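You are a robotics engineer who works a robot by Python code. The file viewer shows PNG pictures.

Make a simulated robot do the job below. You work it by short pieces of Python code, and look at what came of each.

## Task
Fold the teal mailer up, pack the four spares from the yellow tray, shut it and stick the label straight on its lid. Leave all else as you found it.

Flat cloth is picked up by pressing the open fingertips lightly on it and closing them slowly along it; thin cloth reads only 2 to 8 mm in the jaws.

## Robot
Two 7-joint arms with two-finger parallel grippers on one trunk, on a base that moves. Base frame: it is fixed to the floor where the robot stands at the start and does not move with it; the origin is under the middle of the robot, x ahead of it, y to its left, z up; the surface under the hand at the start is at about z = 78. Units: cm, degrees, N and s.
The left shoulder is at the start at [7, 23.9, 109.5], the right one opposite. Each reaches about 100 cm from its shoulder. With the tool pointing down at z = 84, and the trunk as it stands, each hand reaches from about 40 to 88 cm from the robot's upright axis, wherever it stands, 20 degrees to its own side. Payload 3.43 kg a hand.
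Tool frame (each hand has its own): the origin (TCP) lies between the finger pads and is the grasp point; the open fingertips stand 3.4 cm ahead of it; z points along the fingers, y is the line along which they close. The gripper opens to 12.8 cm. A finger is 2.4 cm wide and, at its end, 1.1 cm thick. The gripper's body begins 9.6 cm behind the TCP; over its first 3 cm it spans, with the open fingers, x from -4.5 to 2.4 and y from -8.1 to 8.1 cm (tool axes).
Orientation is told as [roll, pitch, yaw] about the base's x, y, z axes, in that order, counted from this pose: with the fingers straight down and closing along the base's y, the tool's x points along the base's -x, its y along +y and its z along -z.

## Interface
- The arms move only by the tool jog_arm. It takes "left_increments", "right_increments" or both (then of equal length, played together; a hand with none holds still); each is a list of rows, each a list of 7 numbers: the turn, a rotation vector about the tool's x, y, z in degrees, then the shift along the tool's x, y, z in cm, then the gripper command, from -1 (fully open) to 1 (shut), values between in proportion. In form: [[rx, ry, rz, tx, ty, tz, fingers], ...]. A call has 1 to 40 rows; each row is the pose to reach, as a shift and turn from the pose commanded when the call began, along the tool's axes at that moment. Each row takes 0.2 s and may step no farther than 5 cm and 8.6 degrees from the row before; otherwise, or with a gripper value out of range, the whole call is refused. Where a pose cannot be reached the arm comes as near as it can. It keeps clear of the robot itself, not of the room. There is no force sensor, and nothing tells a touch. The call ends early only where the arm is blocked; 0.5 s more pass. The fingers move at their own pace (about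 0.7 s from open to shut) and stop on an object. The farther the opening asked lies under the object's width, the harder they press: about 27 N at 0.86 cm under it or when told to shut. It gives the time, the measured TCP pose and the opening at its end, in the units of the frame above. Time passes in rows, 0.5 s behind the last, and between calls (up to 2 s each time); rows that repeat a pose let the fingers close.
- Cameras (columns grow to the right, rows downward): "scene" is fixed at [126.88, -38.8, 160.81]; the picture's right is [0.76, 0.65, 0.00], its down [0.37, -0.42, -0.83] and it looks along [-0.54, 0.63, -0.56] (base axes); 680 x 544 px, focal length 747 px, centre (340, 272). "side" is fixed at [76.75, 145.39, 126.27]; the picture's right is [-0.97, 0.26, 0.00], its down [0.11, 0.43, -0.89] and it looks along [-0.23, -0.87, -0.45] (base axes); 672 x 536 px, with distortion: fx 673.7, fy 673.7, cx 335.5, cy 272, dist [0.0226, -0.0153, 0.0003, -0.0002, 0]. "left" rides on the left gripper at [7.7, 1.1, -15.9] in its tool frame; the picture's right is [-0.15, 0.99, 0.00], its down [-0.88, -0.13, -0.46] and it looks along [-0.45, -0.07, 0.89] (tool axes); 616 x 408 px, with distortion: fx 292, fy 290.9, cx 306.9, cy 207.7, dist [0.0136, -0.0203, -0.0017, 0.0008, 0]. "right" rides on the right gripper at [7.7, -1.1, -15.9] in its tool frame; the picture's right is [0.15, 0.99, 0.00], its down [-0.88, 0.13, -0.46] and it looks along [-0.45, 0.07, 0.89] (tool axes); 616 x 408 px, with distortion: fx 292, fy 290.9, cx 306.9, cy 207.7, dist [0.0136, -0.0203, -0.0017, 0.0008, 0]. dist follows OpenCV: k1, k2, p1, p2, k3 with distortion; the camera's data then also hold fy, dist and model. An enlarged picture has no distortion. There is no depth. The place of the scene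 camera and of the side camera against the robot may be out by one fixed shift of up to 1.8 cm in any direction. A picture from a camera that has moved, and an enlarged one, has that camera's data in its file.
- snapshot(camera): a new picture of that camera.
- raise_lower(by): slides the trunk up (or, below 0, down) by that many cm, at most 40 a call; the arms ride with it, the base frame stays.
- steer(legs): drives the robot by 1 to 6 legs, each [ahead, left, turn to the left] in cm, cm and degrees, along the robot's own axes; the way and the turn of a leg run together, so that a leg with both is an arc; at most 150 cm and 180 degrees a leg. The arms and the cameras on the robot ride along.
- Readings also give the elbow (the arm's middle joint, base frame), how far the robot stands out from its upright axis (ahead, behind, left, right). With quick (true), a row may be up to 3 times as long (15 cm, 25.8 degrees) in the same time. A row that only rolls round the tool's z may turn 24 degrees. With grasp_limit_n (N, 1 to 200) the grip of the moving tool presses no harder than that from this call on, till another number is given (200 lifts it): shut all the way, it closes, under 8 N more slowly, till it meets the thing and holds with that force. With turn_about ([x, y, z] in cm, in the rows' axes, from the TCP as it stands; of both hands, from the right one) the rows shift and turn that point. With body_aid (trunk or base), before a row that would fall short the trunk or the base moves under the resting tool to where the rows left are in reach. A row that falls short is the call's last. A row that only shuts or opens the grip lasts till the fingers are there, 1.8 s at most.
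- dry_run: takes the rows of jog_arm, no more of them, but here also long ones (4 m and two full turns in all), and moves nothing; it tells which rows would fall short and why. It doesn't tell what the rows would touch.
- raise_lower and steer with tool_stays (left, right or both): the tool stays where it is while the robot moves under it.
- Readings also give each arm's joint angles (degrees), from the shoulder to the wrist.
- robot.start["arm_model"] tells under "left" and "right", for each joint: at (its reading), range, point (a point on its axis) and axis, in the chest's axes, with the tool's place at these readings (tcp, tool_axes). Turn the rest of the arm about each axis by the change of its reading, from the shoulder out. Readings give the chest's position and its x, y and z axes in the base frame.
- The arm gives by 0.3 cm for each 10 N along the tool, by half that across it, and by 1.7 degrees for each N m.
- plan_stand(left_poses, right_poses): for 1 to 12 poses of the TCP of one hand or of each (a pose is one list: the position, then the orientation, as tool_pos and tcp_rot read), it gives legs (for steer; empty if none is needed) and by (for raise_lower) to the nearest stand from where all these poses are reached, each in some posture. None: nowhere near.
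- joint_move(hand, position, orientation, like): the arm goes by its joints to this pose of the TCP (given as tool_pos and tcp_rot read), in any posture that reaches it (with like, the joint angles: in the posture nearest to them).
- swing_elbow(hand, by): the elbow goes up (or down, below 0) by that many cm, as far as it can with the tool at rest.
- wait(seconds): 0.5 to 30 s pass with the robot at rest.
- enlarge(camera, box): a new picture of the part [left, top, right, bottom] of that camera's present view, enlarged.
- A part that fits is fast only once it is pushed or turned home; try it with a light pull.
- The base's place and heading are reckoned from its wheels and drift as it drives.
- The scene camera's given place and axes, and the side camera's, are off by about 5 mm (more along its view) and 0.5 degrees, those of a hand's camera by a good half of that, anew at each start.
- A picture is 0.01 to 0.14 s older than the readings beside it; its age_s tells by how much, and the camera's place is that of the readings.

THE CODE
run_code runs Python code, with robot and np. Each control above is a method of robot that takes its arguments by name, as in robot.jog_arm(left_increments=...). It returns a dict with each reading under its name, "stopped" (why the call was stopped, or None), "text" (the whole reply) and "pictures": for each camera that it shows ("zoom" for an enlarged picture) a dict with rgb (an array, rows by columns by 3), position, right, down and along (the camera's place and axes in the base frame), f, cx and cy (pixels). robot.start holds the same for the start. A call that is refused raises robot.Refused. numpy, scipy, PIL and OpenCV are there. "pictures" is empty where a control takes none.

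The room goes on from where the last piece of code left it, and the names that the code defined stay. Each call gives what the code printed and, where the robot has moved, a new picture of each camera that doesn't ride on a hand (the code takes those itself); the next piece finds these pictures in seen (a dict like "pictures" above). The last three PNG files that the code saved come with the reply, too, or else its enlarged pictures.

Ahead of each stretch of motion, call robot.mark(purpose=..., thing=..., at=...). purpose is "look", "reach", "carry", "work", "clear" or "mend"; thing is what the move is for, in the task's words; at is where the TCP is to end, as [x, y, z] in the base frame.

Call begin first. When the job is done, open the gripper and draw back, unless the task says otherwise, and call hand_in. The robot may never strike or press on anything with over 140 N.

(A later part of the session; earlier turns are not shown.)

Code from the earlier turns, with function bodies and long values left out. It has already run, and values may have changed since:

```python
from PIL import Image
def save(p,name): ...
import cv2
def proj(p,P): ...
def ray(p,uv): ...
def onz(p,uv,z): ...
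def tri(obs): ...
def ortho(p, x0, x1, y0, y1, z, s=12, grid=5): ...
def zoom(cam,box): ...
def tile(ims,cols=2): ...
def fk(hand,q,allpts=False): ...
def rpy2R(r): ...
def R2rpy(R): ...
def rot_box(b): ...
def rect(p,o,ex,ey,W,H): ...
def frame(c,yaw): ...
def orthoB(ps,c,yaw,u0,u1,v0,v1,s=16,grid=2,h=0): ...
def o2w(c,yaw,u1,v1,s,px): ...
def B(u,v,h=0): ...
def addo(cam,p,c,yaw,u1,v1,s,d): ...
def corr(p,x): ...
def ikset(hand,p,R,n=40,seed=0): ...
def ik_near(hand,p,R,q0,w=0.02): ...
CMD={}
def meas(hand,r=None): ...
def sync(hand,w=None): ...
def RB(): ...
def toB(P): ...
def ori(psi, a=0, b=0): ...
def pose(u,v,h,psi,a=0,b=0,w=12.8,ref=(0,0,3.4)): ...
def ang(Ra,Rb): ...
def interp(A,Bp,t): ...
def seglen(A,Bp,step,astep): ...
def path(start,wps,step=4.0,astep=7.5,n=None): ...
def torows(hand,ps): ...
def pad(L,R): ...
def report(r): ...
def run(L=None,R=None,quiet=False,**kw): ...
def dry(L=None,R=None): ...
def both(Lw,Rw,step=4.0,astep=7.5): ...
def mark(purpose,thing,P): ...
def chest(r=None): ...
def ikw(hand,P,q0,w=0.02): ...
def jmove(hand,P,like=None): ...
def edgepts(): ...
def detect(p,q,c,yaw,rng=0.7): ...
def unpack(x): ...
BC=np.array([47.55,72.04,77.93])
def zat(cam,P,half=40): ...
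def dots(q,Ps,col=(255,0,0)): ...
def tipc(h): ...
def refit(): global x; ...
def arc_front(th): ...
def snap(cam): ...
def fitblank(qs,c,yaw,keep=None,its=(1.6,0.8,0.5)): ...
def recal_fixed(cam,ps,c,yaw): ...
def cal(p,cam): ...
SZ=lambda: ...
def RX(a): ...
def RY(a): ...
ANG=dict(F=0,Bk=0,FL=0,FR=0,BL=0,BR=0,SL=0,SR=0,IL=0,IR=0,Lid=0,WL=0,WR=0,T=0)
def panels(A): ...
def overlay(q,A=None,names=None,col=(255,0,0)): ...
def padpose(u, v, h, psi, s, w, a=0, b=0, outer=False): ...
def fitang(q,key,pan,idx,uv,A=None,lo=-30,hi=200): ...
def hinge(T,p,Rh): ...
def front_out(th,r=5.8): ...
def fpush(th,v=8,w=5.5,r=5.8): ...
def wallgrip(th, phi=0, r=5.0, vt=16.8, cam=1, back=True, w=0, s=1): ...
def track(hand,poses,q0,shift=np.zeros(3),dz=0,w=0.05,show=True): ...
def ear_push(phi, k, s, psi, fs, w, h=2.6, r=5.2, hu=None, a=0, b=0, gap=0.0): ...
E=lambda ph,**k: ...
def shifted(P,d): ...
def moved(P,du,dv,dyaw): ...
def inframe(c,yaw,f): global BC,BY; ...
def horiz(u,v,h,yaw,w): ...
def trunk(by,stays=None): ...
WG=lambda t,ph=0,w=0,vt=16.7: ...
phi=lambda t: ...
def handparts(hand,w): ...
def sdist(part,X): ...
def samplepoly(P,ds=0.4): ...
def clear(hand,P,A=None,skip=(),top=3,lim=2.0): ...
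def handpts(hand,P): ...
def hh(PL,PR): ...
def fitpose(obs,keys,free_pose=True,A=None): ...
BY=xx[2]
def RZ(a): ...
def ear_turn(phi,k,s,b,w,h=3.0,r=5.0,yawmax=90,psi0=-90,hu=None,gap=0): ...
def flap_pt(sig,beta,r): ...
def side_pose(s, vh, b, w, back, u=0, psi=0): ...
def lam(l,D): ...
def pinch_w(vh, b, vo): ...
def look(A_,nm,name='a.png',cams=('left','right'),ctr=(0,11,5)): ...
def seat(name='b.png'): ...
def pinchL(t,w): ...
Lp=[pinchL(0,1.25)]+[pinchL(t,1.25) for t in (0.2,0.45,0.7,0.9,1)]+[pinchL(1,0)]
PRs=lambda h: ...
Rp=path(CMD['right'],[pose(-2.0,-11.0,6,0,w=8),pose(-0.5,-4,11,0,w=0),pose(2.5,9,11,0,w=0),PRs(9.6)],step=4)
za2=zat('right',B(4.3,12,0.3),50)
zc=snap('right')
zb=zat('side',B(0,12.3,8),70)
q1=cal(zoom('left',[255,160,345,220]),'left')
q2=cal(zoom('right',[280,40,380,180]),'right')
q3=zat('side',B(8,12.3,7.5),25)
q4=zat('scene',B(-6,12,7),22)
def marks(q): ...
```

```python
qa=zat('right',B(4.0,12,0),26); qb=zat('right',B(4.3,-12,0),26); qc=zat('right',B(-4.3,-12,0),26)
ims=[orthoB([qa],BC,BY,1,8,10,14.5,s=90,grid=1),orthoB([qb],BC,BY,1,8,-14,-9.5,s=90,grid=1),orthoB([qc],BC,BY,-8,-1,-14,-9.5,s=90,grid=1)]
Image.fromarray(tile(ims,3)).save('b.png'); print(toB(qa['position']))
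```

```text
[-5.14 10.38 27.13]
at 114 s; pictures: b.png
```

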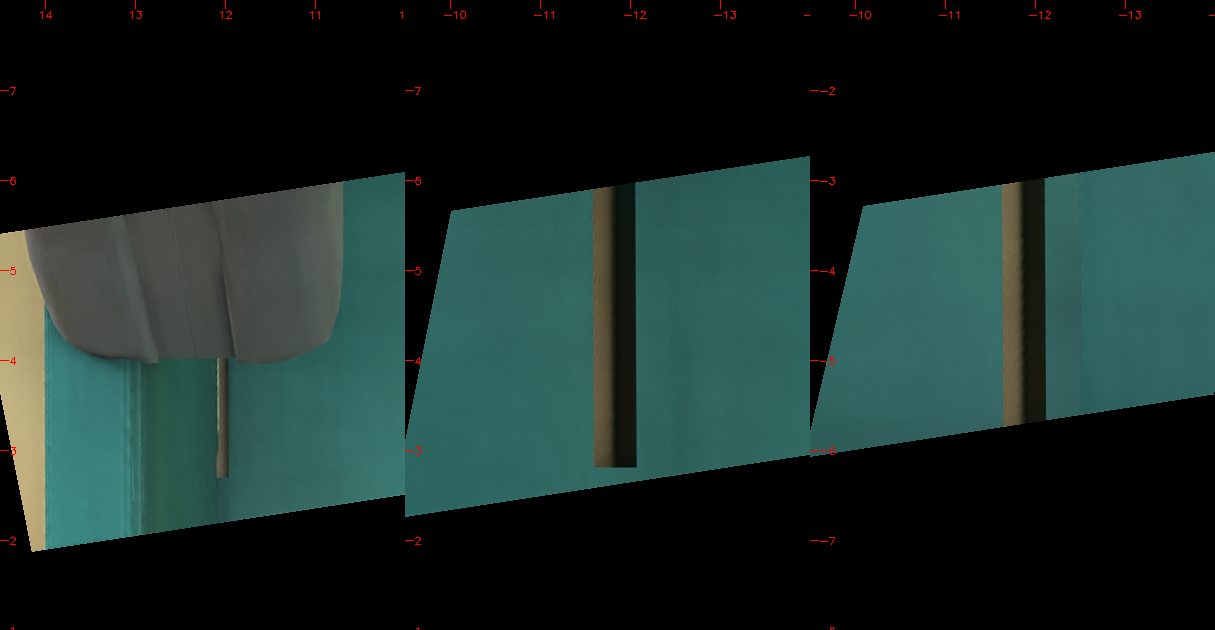

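```python
r=run([CMD['left']],grasp_limit_n=6,quiet=True)
r=run(R=[PRs(h) for h in (6.8,6.35)])
q1=cal(zoom('left',[255,160,345,220]),'left')
Image.fromarray(tile([marks(q1),zat('scene',B(-4.3,12,0.5),18)['rgb']])).save('b.png')
```

```text
left tip [-2.34 12.41  2.31] err [0.16 0.13 0.11] rot err [ 0.08 -0.1   0.12] w 0.86 q [15, 44, -64, 133, 1, -90, 78] elb [-24.  45.  24.]
right tip [ 2.26 11.78  7.94] err [-0.24  0.25  1.59] rot err [0.5  0.   0.17] w 0.02 q [67, -12, -94, 77, -112, 85, -97] elb [ -5. -21.  39.]
t 115.0 stopped None chest [-6.48, 63.34, 133.68]
at 115 s; pictures: scene, side, b.png
```

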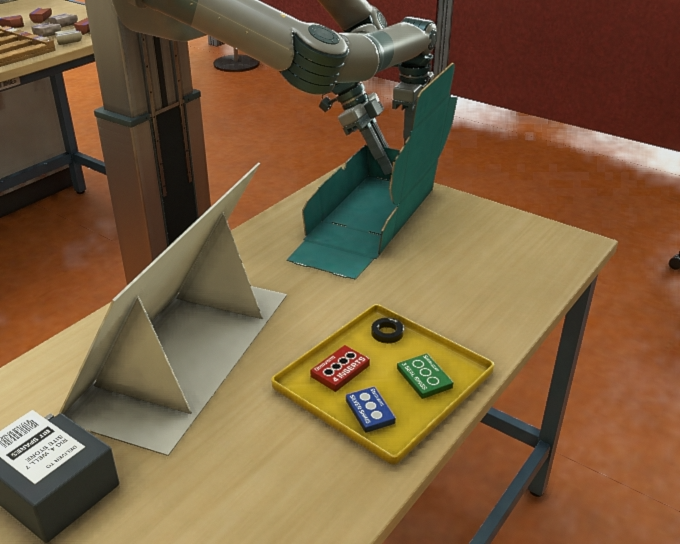

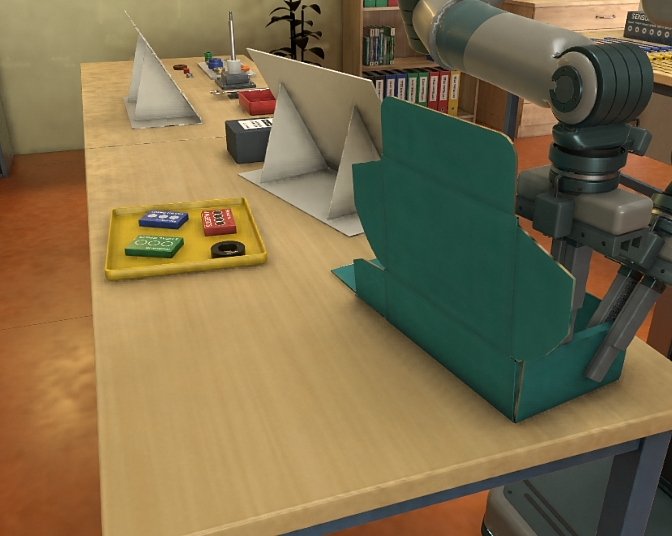

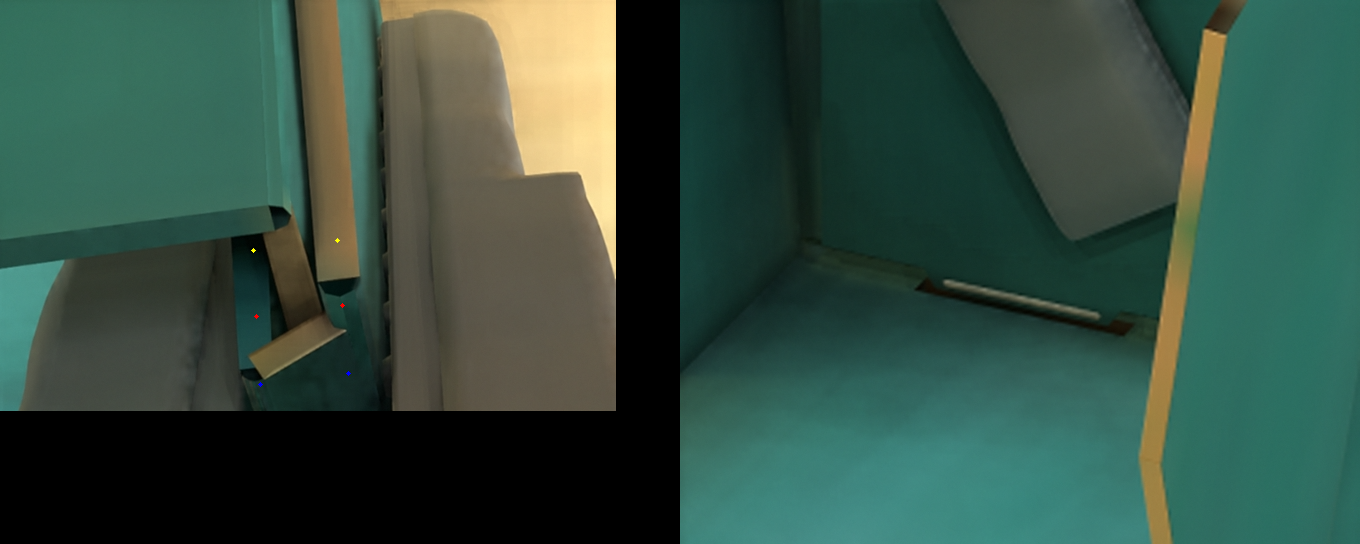

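```python
qs=zat('side',B(1.8,12.5,8),20); qr=zat('right',B(1.3,12.2,8),30)
print(toB(qs['position']))
def marks2(q,u):
    im=q['rgb'].copy()
    for v in (11.9,12.85):
        for h,c in ((7.5,(255,255,0)),(8,(255,0,0)),(8.5,(0,0,255))):
            uv=proj(q,B(u,v,h)); cv2.circle(im,(int(uv[0]),int(uv[1])),2,c,-1)
    return im
Image.fromarray(tile([marks2(qs,1.1),marks2(qr,1.1),zat('side',B(8,12.5,0.5),20)['rgb'],zat('left',B(-8.3,12.3,0.5),30)['rgb']])).save('b.png')
r=run(R=[PRs(7.5)])
```

```text
[53.33 54.   47.32]
left tip [-2.34 12.41  2.29] err [0.16 0.13 0.09] rot err [ 0.08 -0.1   0.22] w 0.86 q [15, 44, -65, 134, 0, -91, 78] elb [-24.  45.  24.]
right tip [ 2.22 11.65  8.06] err [-0.28  0.13  0.56] rot err [0.4  0.   0.17] w 0.02 q [67, -12, -94, 78, -112, 85, -97] elb [ -5. -22.  39.]
t 115.8 stopped None chest [-6.35, 63.33, 133.55]
at 116 s; pictures: scene, side, b.png
```

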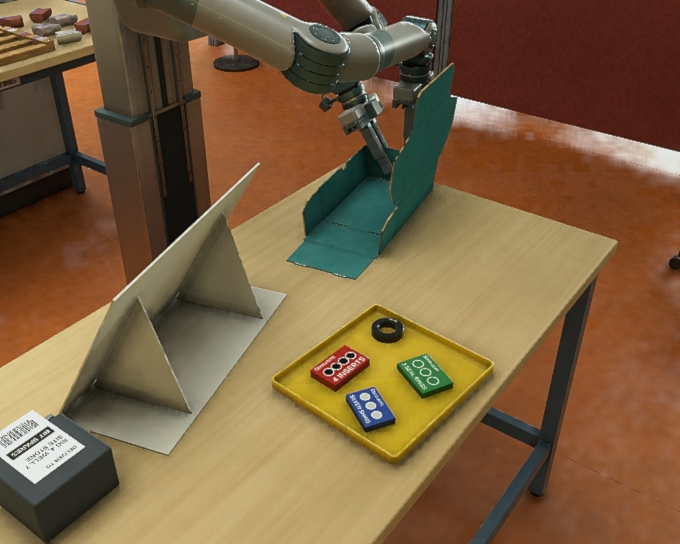

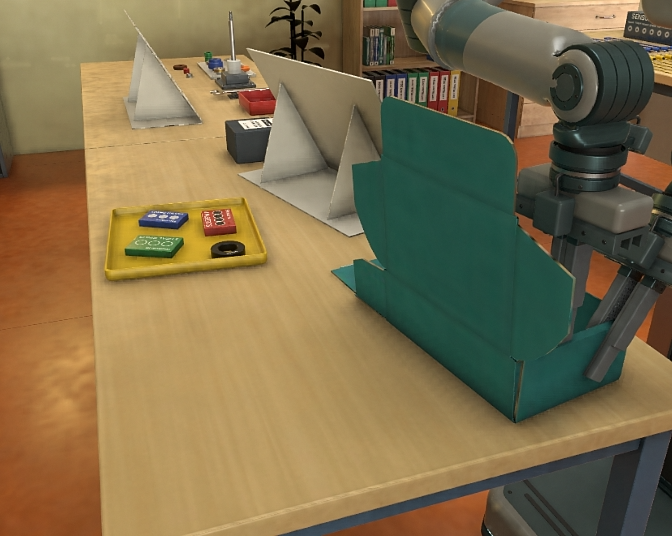

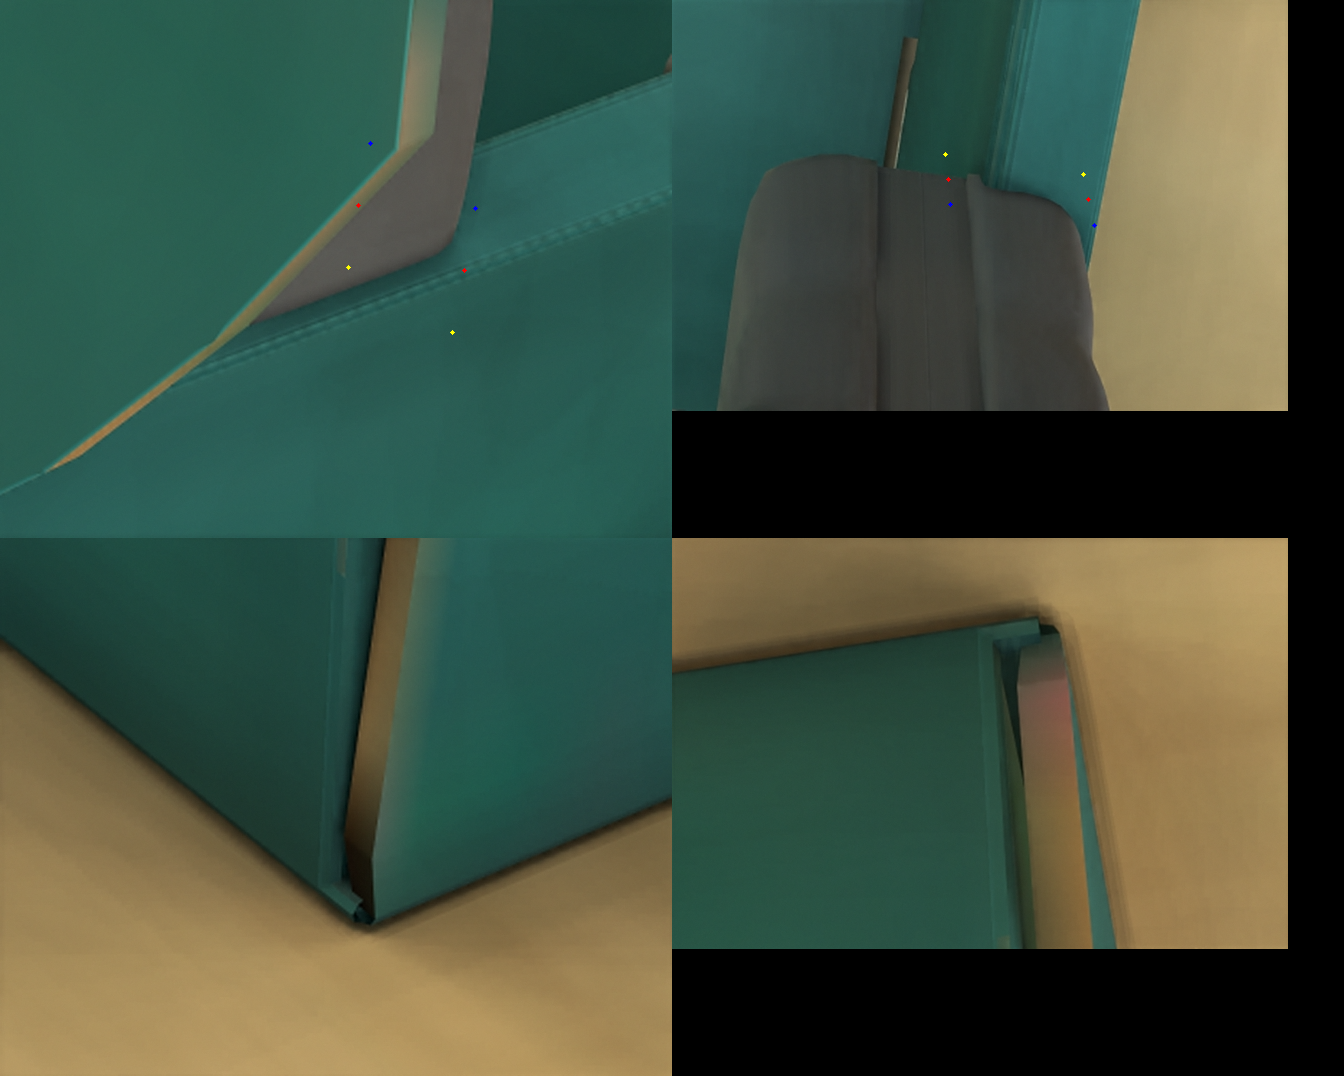

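```python
c=CMD['left']
r=run([(c[0],c[1],1.7)]*2,[PRs(7.75)]*2)
q1=cal(zoom('left',[255,160,345,220]),'left'); qa=zat('right',B(4.0,12,0),26)
Image.fromarray(tile([marks(q1),zat('scene',B(-4.3,12,0.5),18)['rgb'],orthoB([qa],BC,BY,1,6,10,14.5,s=90,grid=1)])).save('b.png')
```

```text
left tip [-2.28 12.31  2.29] err [0.22 0.04 0.09] rot err [ 0.   -0.1   0.17] w 1.66 q [15, 44, -65, 134, 0, -91, 78] elb [-24.  45.  24.]
right tip [ 2.28 11.62  8.04] err [-0.22  0.1   0.29] rot err [0.3  0.   0.07] w 0.02 q [67, -12, -94, 78, -112, 86, -96] elb [ -5. -22.  39.]
t 117.0 stopped None chest [-6.21, 63.39, 133.59]
at 117 s; pictures: scene, side, b.png
```

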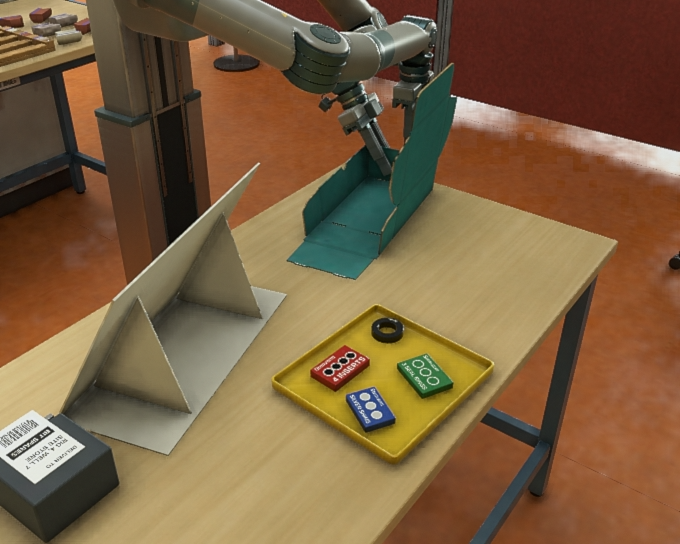

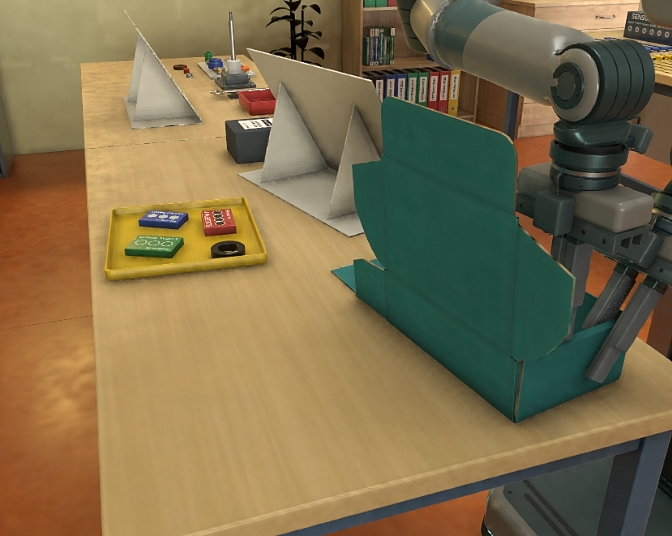

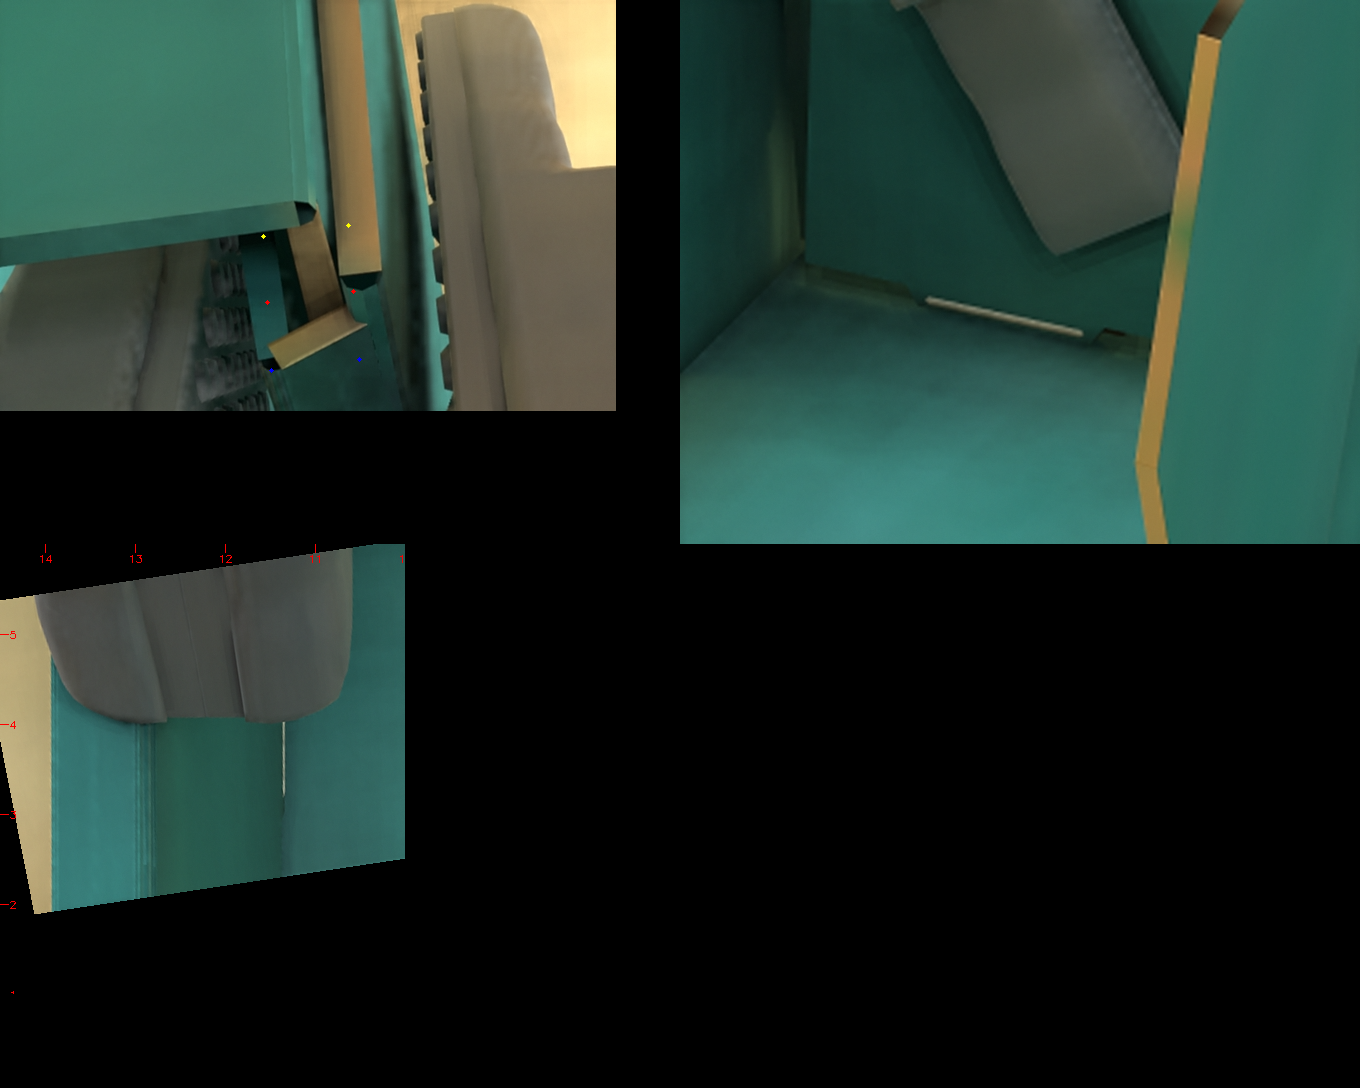

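```python
PRt=lambda h: pose(2.3,11.2,h,0,0,-15,w=0)
c=CMD['left']
mark('mend','teal mailer left side wall',PRt(7))
r=run([(c[0],c[1],0)]*5,[PRs(8.5),interp(PRs(8.7),PRt(8.7),0.5),PRt(8.6),PRt(8.5),PRt(8.5)])
ims=[cal(zoom('left',[255,160,345,220]),'left')['rgb'],zat('scene',B(-4.3,12,0.5),18)['rgb']]
r=run(R=[PRt(h) for h in (7.9,7.4,6.9)])
ims+=[cal(zoom('left',[255,160,345,220]),'left')['rgb'],zat('scene',B(-4.3,12,0.5),18)['rgb']]
Image.fromarray(tile(ims)).save('b.png')
Image.fromarray(tile([marks2(zat('side',B(1.8,12.5,8),20),1.1),marks2(zat('right',B(1.3,12.2,8),30),1.1)])).save('c.png')
```

```text
left tip [-2.28 12.34  2.3 ] err [0.22 0.07 0.1 ] rot err [-0.08 -0.    0.02] w 0.89 q [16, 44, -65, 134, 1, -91, 79] elb [-24.  46.  24.]
right tip [ 1.83 11.38  8.5 ] err [-0.46  0.18 -0.  ] rot err [-0.    0.2   0.07] w 0.02 q [64, -2, -90, 89, -114, 75, -97] elb [ -5. -29.  36.]
t 118.8 stopped None chest [-6.26, 63.39, 133.34]
left tip [-2.31 12.29  2.29] err [0.19 0.02 0.09] rot err [-0.   -0.    0.07] w 0.89 q [16, 44, -65, 134, 1, -91, 79] elb [-24.  46.  24.]
right tip [ 1.9  11.4   7.94] err [-0.4   0.16  1.03] rot err [0.7  0.   0.07] w 0.02 q [63, -2, -90, 88, -115, 74, -98] elb [ -6. -29.  36.]
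t 119.7 stopped None chest [-6.3, 63.36, 133.57]
at 120 s; pictures: scene, side, b.png, c.png
```

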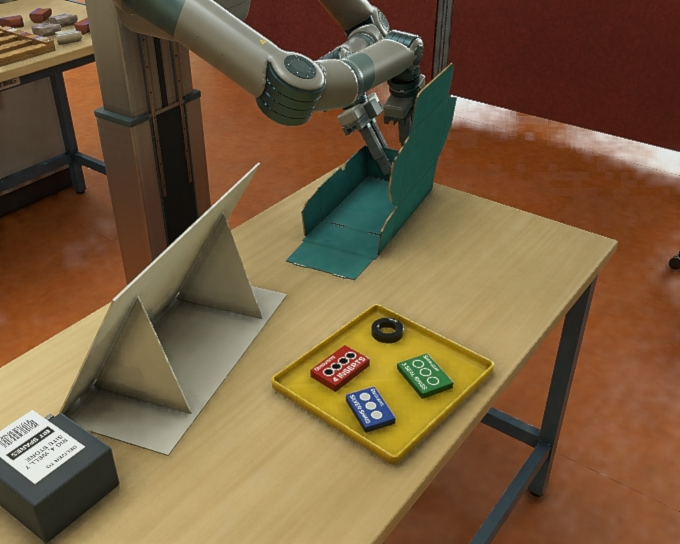

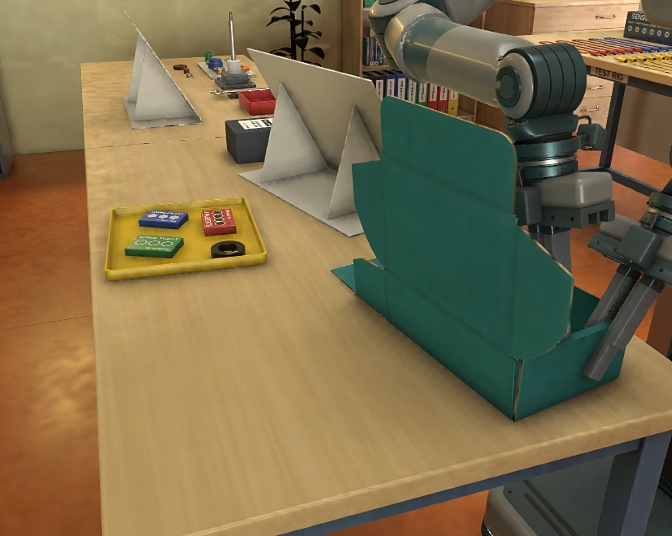

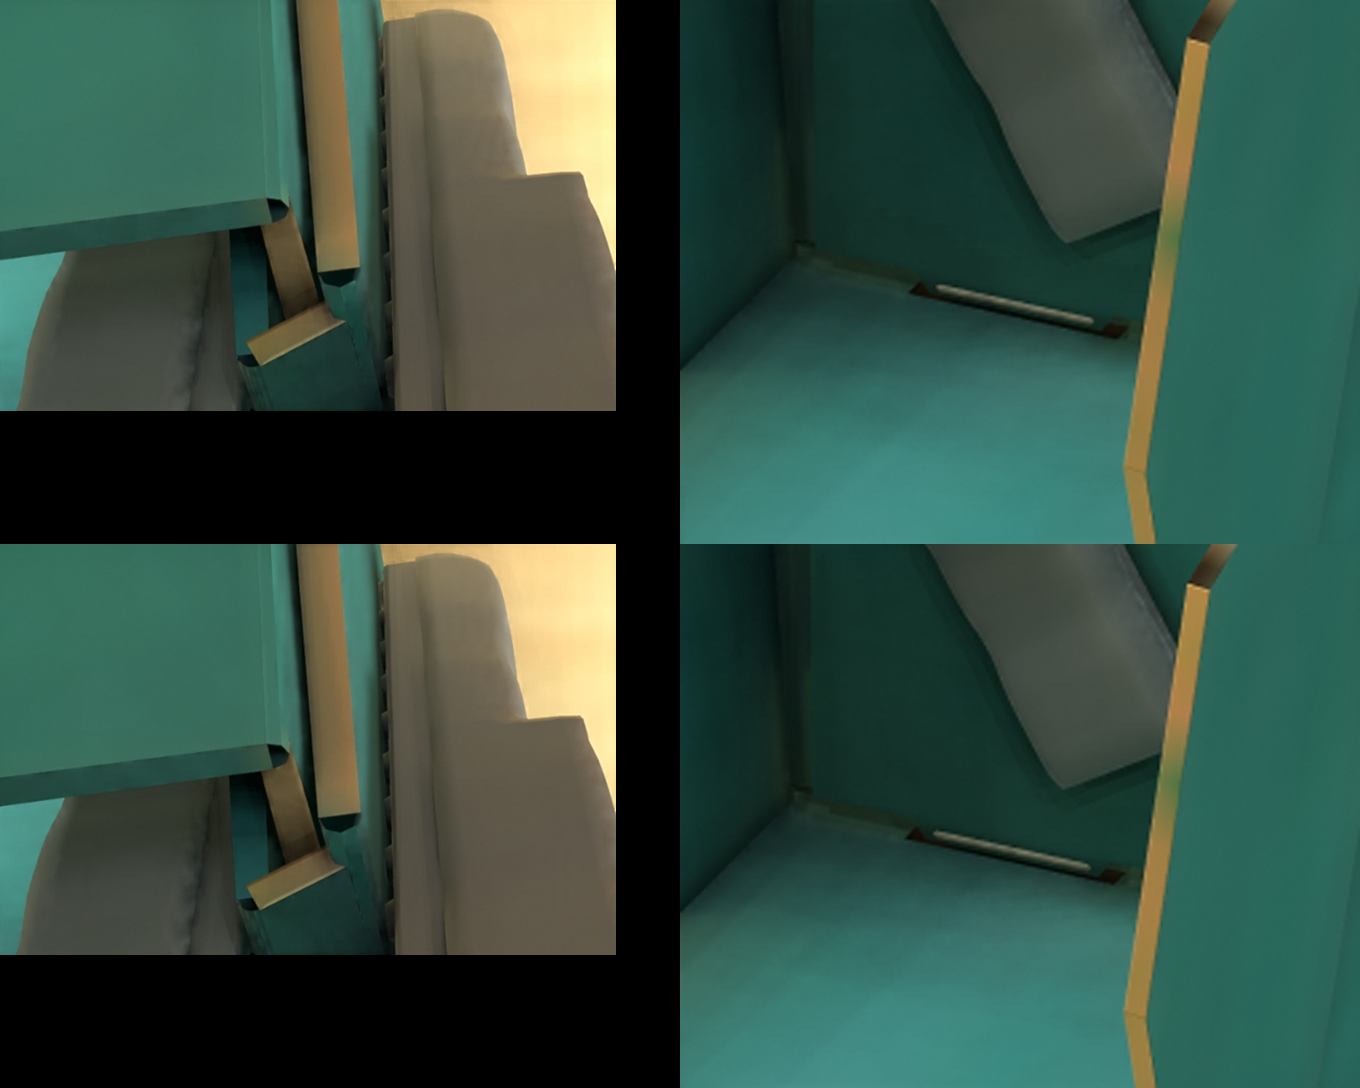

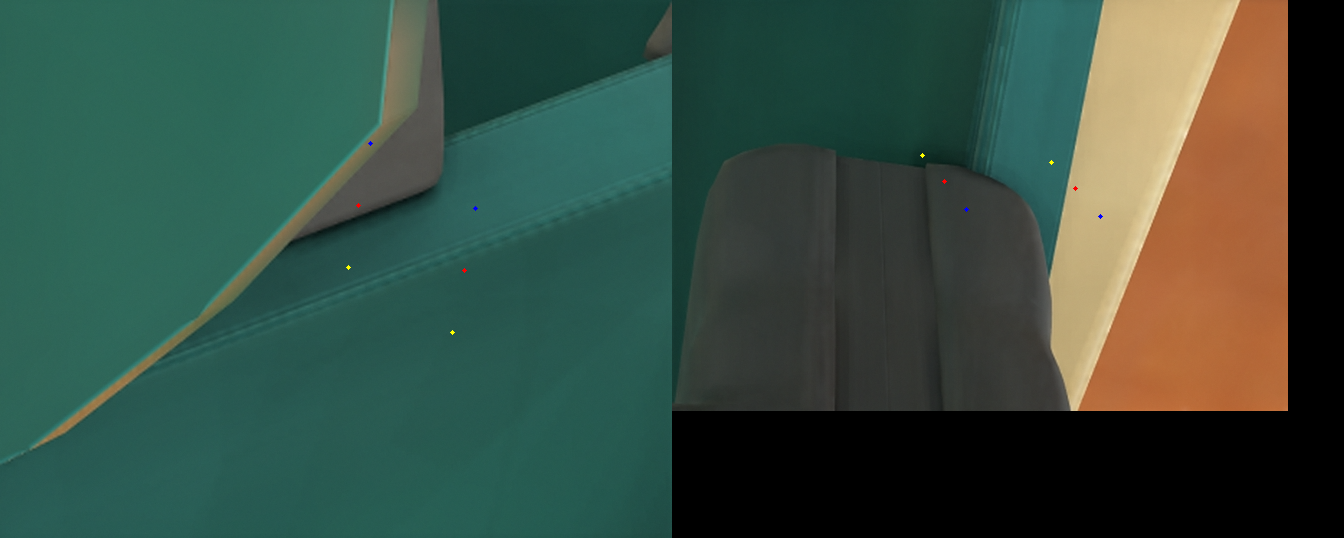

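```python
xx=fitblank([snap('side'),cal(zoom('scene',[270,200,420,300]),'scene'),snap('right')],BC,BY,keep=lambda k,pt:k in (3,4,5) and pt[1]<0)
qs=[zat('scene',B(-8.5,-16,4),30),zat('scene',B(8.5,-16,4),30),zat('side',B(8.3,12.5,4),50),zat('left',B(-8.3,12.3,4),110)]
Image.fromarray(tile([overlay(q,dict(ANG,F=86,Bk=86),['F','FR','Bk','BR','SR','SL']) for q in qs])).save('b.png')
```

```text
fit [38.8  79.63 14.52] 33 0.045
at 120 s; pictures: b.png
```

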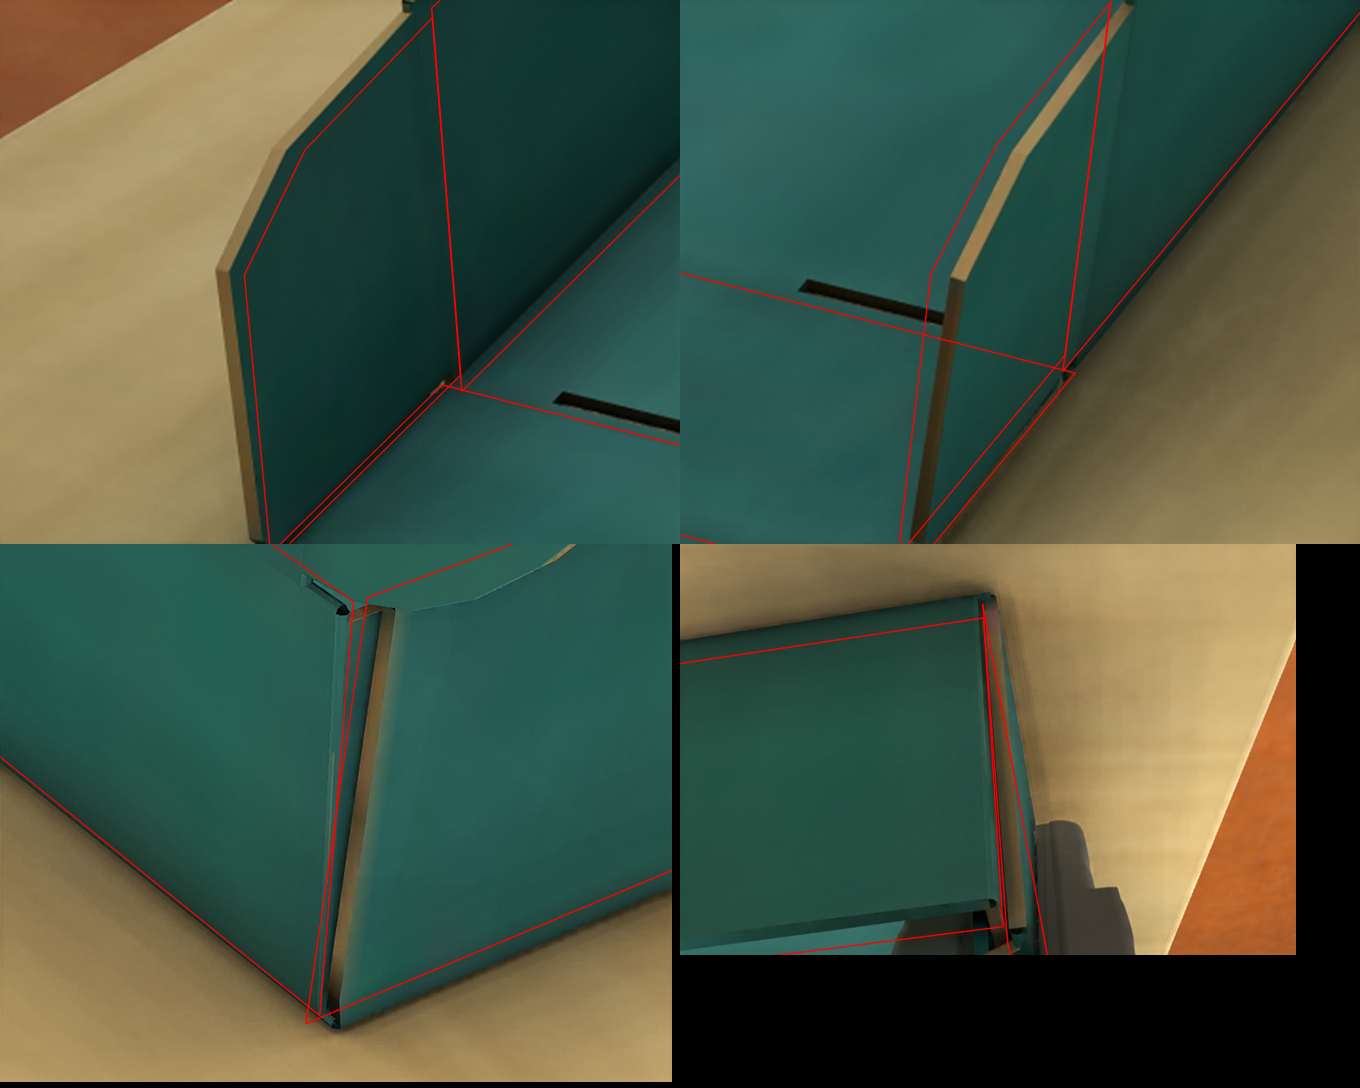

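```python
BC=B(-0.05,0.1); BY+=0.4
ANG.update(F=85,Bk=84.5)
c=CMD['left']
SB=lambda u,v,h=5.0: pose(u,v,h,-90,0,58,w=0)
out1=(c[0]-3.0*c[1][:,2]+RB()@[0,0,4.5],c[1],2.6)
Lp=[(c[0],c[1],2.6)]+path((c[0],c[1],2.6),[out1,pose(-2,18,9.5,-20,-22,18,w=1),pose(5,17,6.5,-70,-3,50,w=0),SB(11.3,15.2),SB(11.0,10.6)],step=3.5)
for P in Lp: print(toB(P[0]+3.4*P[1][:,2]),clear('left',P,lim=1.2),hh(P,CMD['right']))
d=dry(Lp+[SB(9.2,10.6),SB(10.5,15.5),SB(-10.8,15.5),SB(-10.5,10.6),SB(-9.2,10.6)])
```

```text
[-2.36 12.19  2.2 ] [(1.1, 'tip+', 'SL'), (1.12, 'fin-', 'F')] 4.2
[-3.12 12.19  5.53] [(1.11, 'tip+', 'SL')] 3.4
[-3.87 12.2   8.86] [(1.14, 'tip+', 'SL')] 2.6
[-3.34 13.9   9.3 ] [(0.7, 'tip-', 'IL'), (0.7, 'tip-', 'SL'), (0.96, 'tip-', 'FL')] 2.2
[-2.68 15.84  9.38] [] 4.0
[-2.06 17.8   9.49] [] 5.2
[-1.08 17.83  9.12] [] 5.0
[-0.09 17.64  8.72] [] 4.5
[ 0.87 17.48  8.32] [] 4.3
[ 1.8  17.33  7.92] [] 4.1
[ 2.69 17.2   7.54] [] 4.1
[ 3.56 17.1   7.15] [] 3.9
[ 4.41 17.03  6.77] [] 3.9
[ 5.64 16.82  6.35] [] 4.0
[ 7.79 16.2   5.84] [] 4.6
[ 9.92 15.59  5.33] [] 6.0
[11.22 14.01  5.  ] [] 6.7
[11.  10.6  5. ] [(0.85, 'fin-', 'WL'), (1.02, 'tip-', 'BL'), (1.12, 'fin-', 'Bk')] 5.9
left hand would fall short: row 4 (row 4: joint 4 at its end (1 is at the shoulder); short by 1.8 cm and 5.0 degrees; another posture of the arm reaches the last pose; with body_aid the robot looks for a place from which the rows are in reach)
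at 120 s; pictures: scene, side
```

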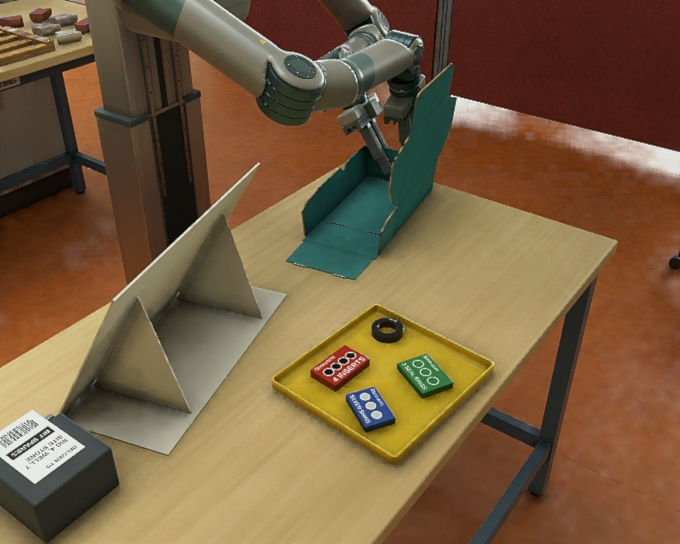

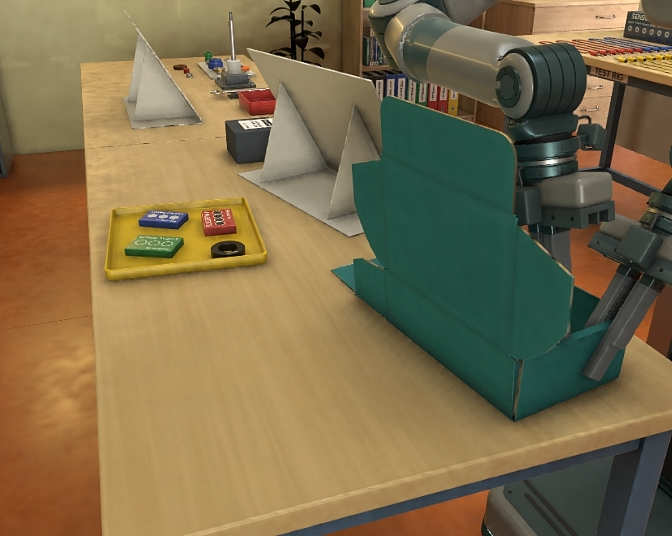

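```python
mark('clear','teal mailer left side wall',c)
r=run([(c[0],c[1],2.2)])
Image.fromarray(tile([cal(zoom('left',[255,160,345,220]),'left')['rgb'],zat('scene',B(-4.3,12,0.5),18)['rgb']])).save('b.png')
```

```text
left tip [-2.24 12.22  2.55] err [0.12 0.03 0.35] rot err [-0.   -0.    0.07] w 2.23 q [16, 44, -65, 134, 1, -91, 79] elb [-23.  46.  24.]
right tip [ 2.06 11.26  7.82] err [-0.37  0.14  0.91] rot err [ 0.7  -0.    0.17] w 0.02 q [62, -2, -90, 88, -115, 74, -99] elb [ -6. -29.  35.]
t 121.0 stopped None chest [-6.32, 63.33, 133.53]
at 121 s; pictures: scene, side, b.png
```

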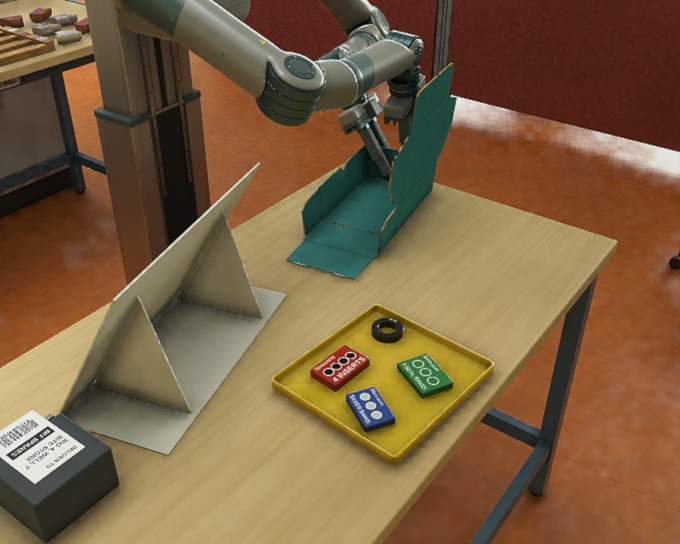

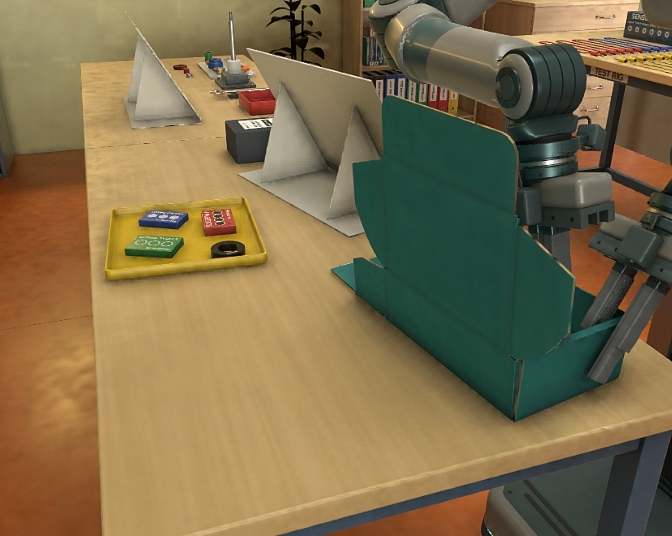

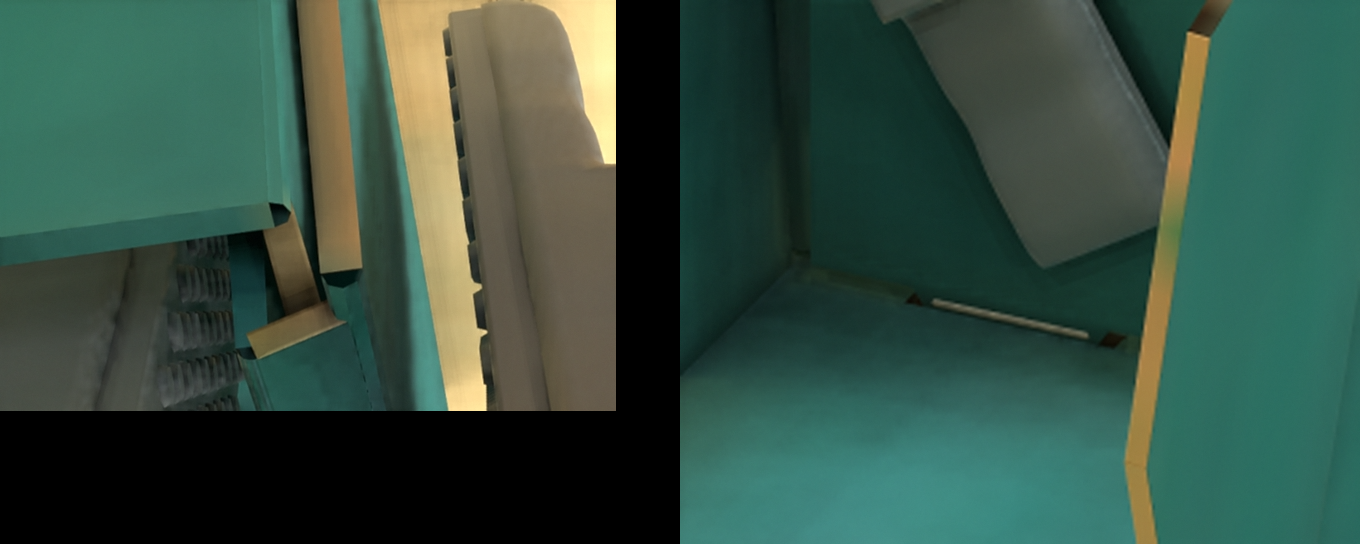

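```python
c=CMD['left']
Lp=path(c,[pose(-3.6,12.4,6,-5,-27,2,w=2.6),pose(-3.8,13.2,9.6,-12,-20,10,w=2.6),pose(-2,18,9.5,-25,-16,22,w=1),pose(5,17,6.5,-70,-3,50,w=0),SB(11.3,15.2),SB(11.0,11.0)],step=3.5)
for P in Lp: print(toB(P[0]+3.4*P[1][:,2]),clear('left',P,lim=1.0),hh(P,CMD['right']))
d=dry(Lp+[SB(9.2,11),SB(10.5,15.5),SB(-10.8,15.5),SB(-10.5,11),SB(-9.2,11)])
```

```text
[-3.38 12.36  5.34] [(0.92, 'tip-', 'FL'), (0.95, 'tip-', 'IL')] 3.2
[-3.7  12.82  7.89] [(0.48, 'tip-', 'FL'), (0.49, 'tip-', 'IL'), (0.64, 'tip-', 'SL')] 1.6
[-3.54 13.86  9.58] [] 2.2
[-2.68 16.13  9.53] [] 4.3
[-1.8  17.97  9.42] [] 5.4
[-0.72 17.78  8.97] [] 4.9
[ 0.34 17.6   8.53] [] 4.5
[ 1.37 17.44  8.09] [] 4.3
[ 2.37 17.29  7.67] [] 4.2
[ 3.34 17.16  7.24] [] 4.0
[ 4.29 17.06  6.82] [] 3.9
[ 5.5  16.85  6.38] [] 4.0
[ 7.63 16.24  5.88] [] 4.5
[ 9.73 15.64  5.38] [] 5.9
[11.24 14.36  5.  ] [] 6.8
[11. 11.  5.] [] 6.0
every row is in reach
at 121 s; pictures: scene, side
```

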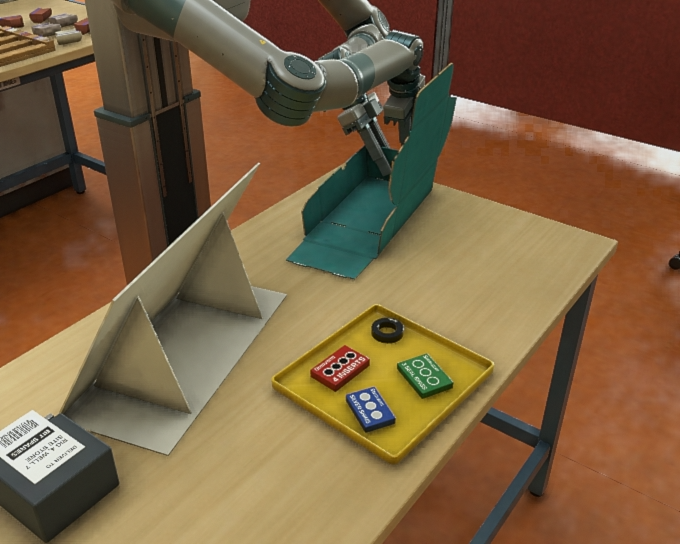

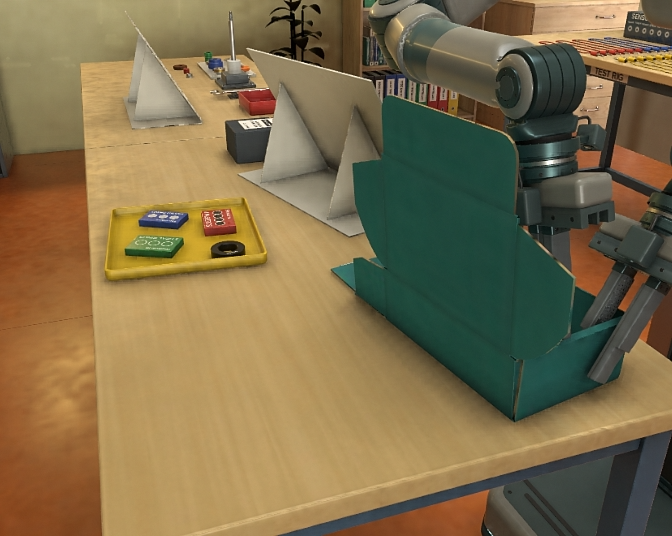

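```python
Lp=path(c,[pose(-4.2,12.4,6,0,-24,2,w=3.2),pose(-5.0,13.2,9.8,-4,-17,10,w=3.2),pose(-3,18,9.5,-25,-14,22,w=1),pose(5,17,6.5,-70,-3,50,w=0),SB(11.3,15.2),SB(10.8,11.0)],step=3.5)
m=[(hh(P,CMD['right']),clear('left',P,lim=0.7)) for P in Lp]; print(m)
d=dry(Lp)
if 'every row' in d['text'] and min(a[0] for a in m)>2:
    mark('work','teal mailer back wall',SB(9.3,11))
    r=run(Lp+[SB(10.0,11),SB(9.6,11),SB(9.3,11)],grasp_limit_n=200)
    Image.fromarray(tile([zat('side',B(8.3,12.5,4),60)['rgb'],zat('scene',B(-4.3,12,0.5),18)['rgb'],zat('left',B(8.3,12.3,5),70)['rgb'],overlay(zat('scene',B(8.5,-16,4),30),dict(ANG,Bk=90),['Bk','BR','SR'])])).save('b.png')
```

```text
[(2.4, []), (0.7, []), (2.0, []), (4.4, []), (5.3, []), (5.8, []), (5.2, []), (4.6, []), (4.3, []), (4.1, []), (4.1, []), (3.9, []), (4.0, []), (4.6, []), (5.9, []), (6.7, []), (5.8, [])]
every row is in reach
at 121 s; pictures: scene, side
```

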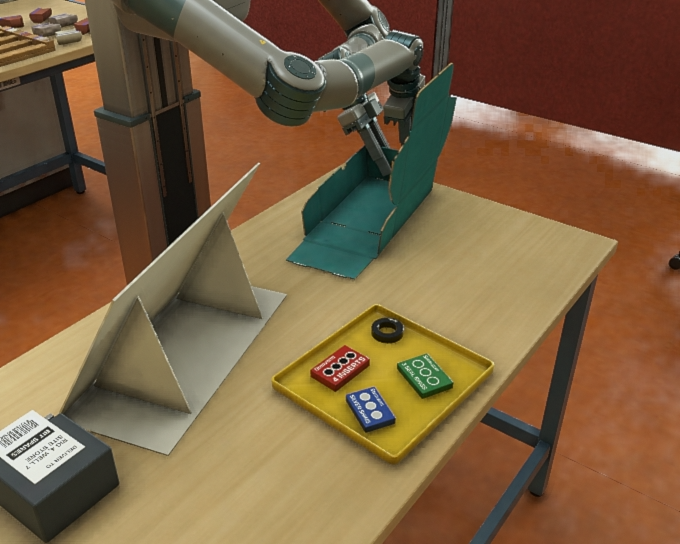

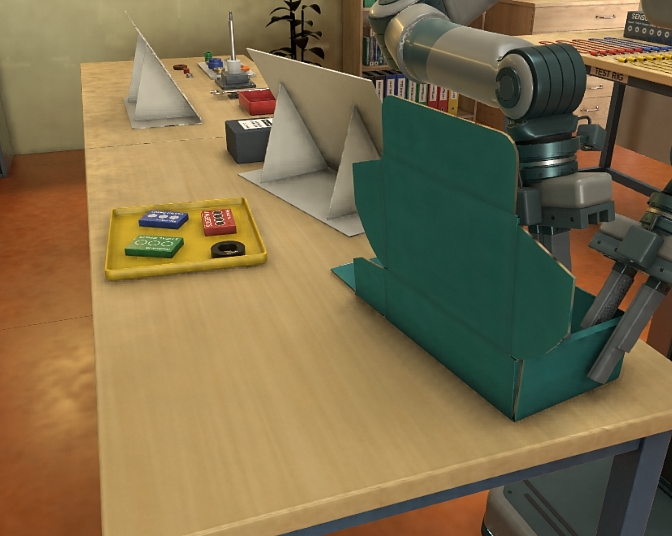

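```python
for (a1,b1,a2,b2,ps) in ((-29,8,-23,22,-8),(-28,8,-22,20,-20),(-30,6,-25,16,-15)):
    Lp=path(c,[pose(-2.8,12.4,5.5,ps/2,a1,b1,w=4),pose(-3.0,13.4,9.6,ps,a2,b2,w=4),pose(-2,18,9.3,-30,-16,28,w=1),pose(5,17,6.5,-70,-3,50,w=0),SB(11.3,15.2),SB(10.8,11.0)],step=3.5)
    print([(hh(P,CMD['right']),clear('left',P,lim=0.7,top=1)) for P in Lp[:7]]); d=dry(Lp)
```

```text
[(2.8, []), (2.9, []), (3.4, []), (3.6, []), (4.4, []), (5.5, []), (4.9, [])]
every row is in reach
[(3.4, []), (2.9, []), (3.5, []), (4.1, []), (5.5, []), (4.9, []), (4.5, [])]
every row is in reach
[(3.3, []), (2.7, []), (3.7, []), (4.3, []), (5.5, []), (4.9, []), (4.5, [])]
every row is in reach
at 121 s; pictures: scene, side
```

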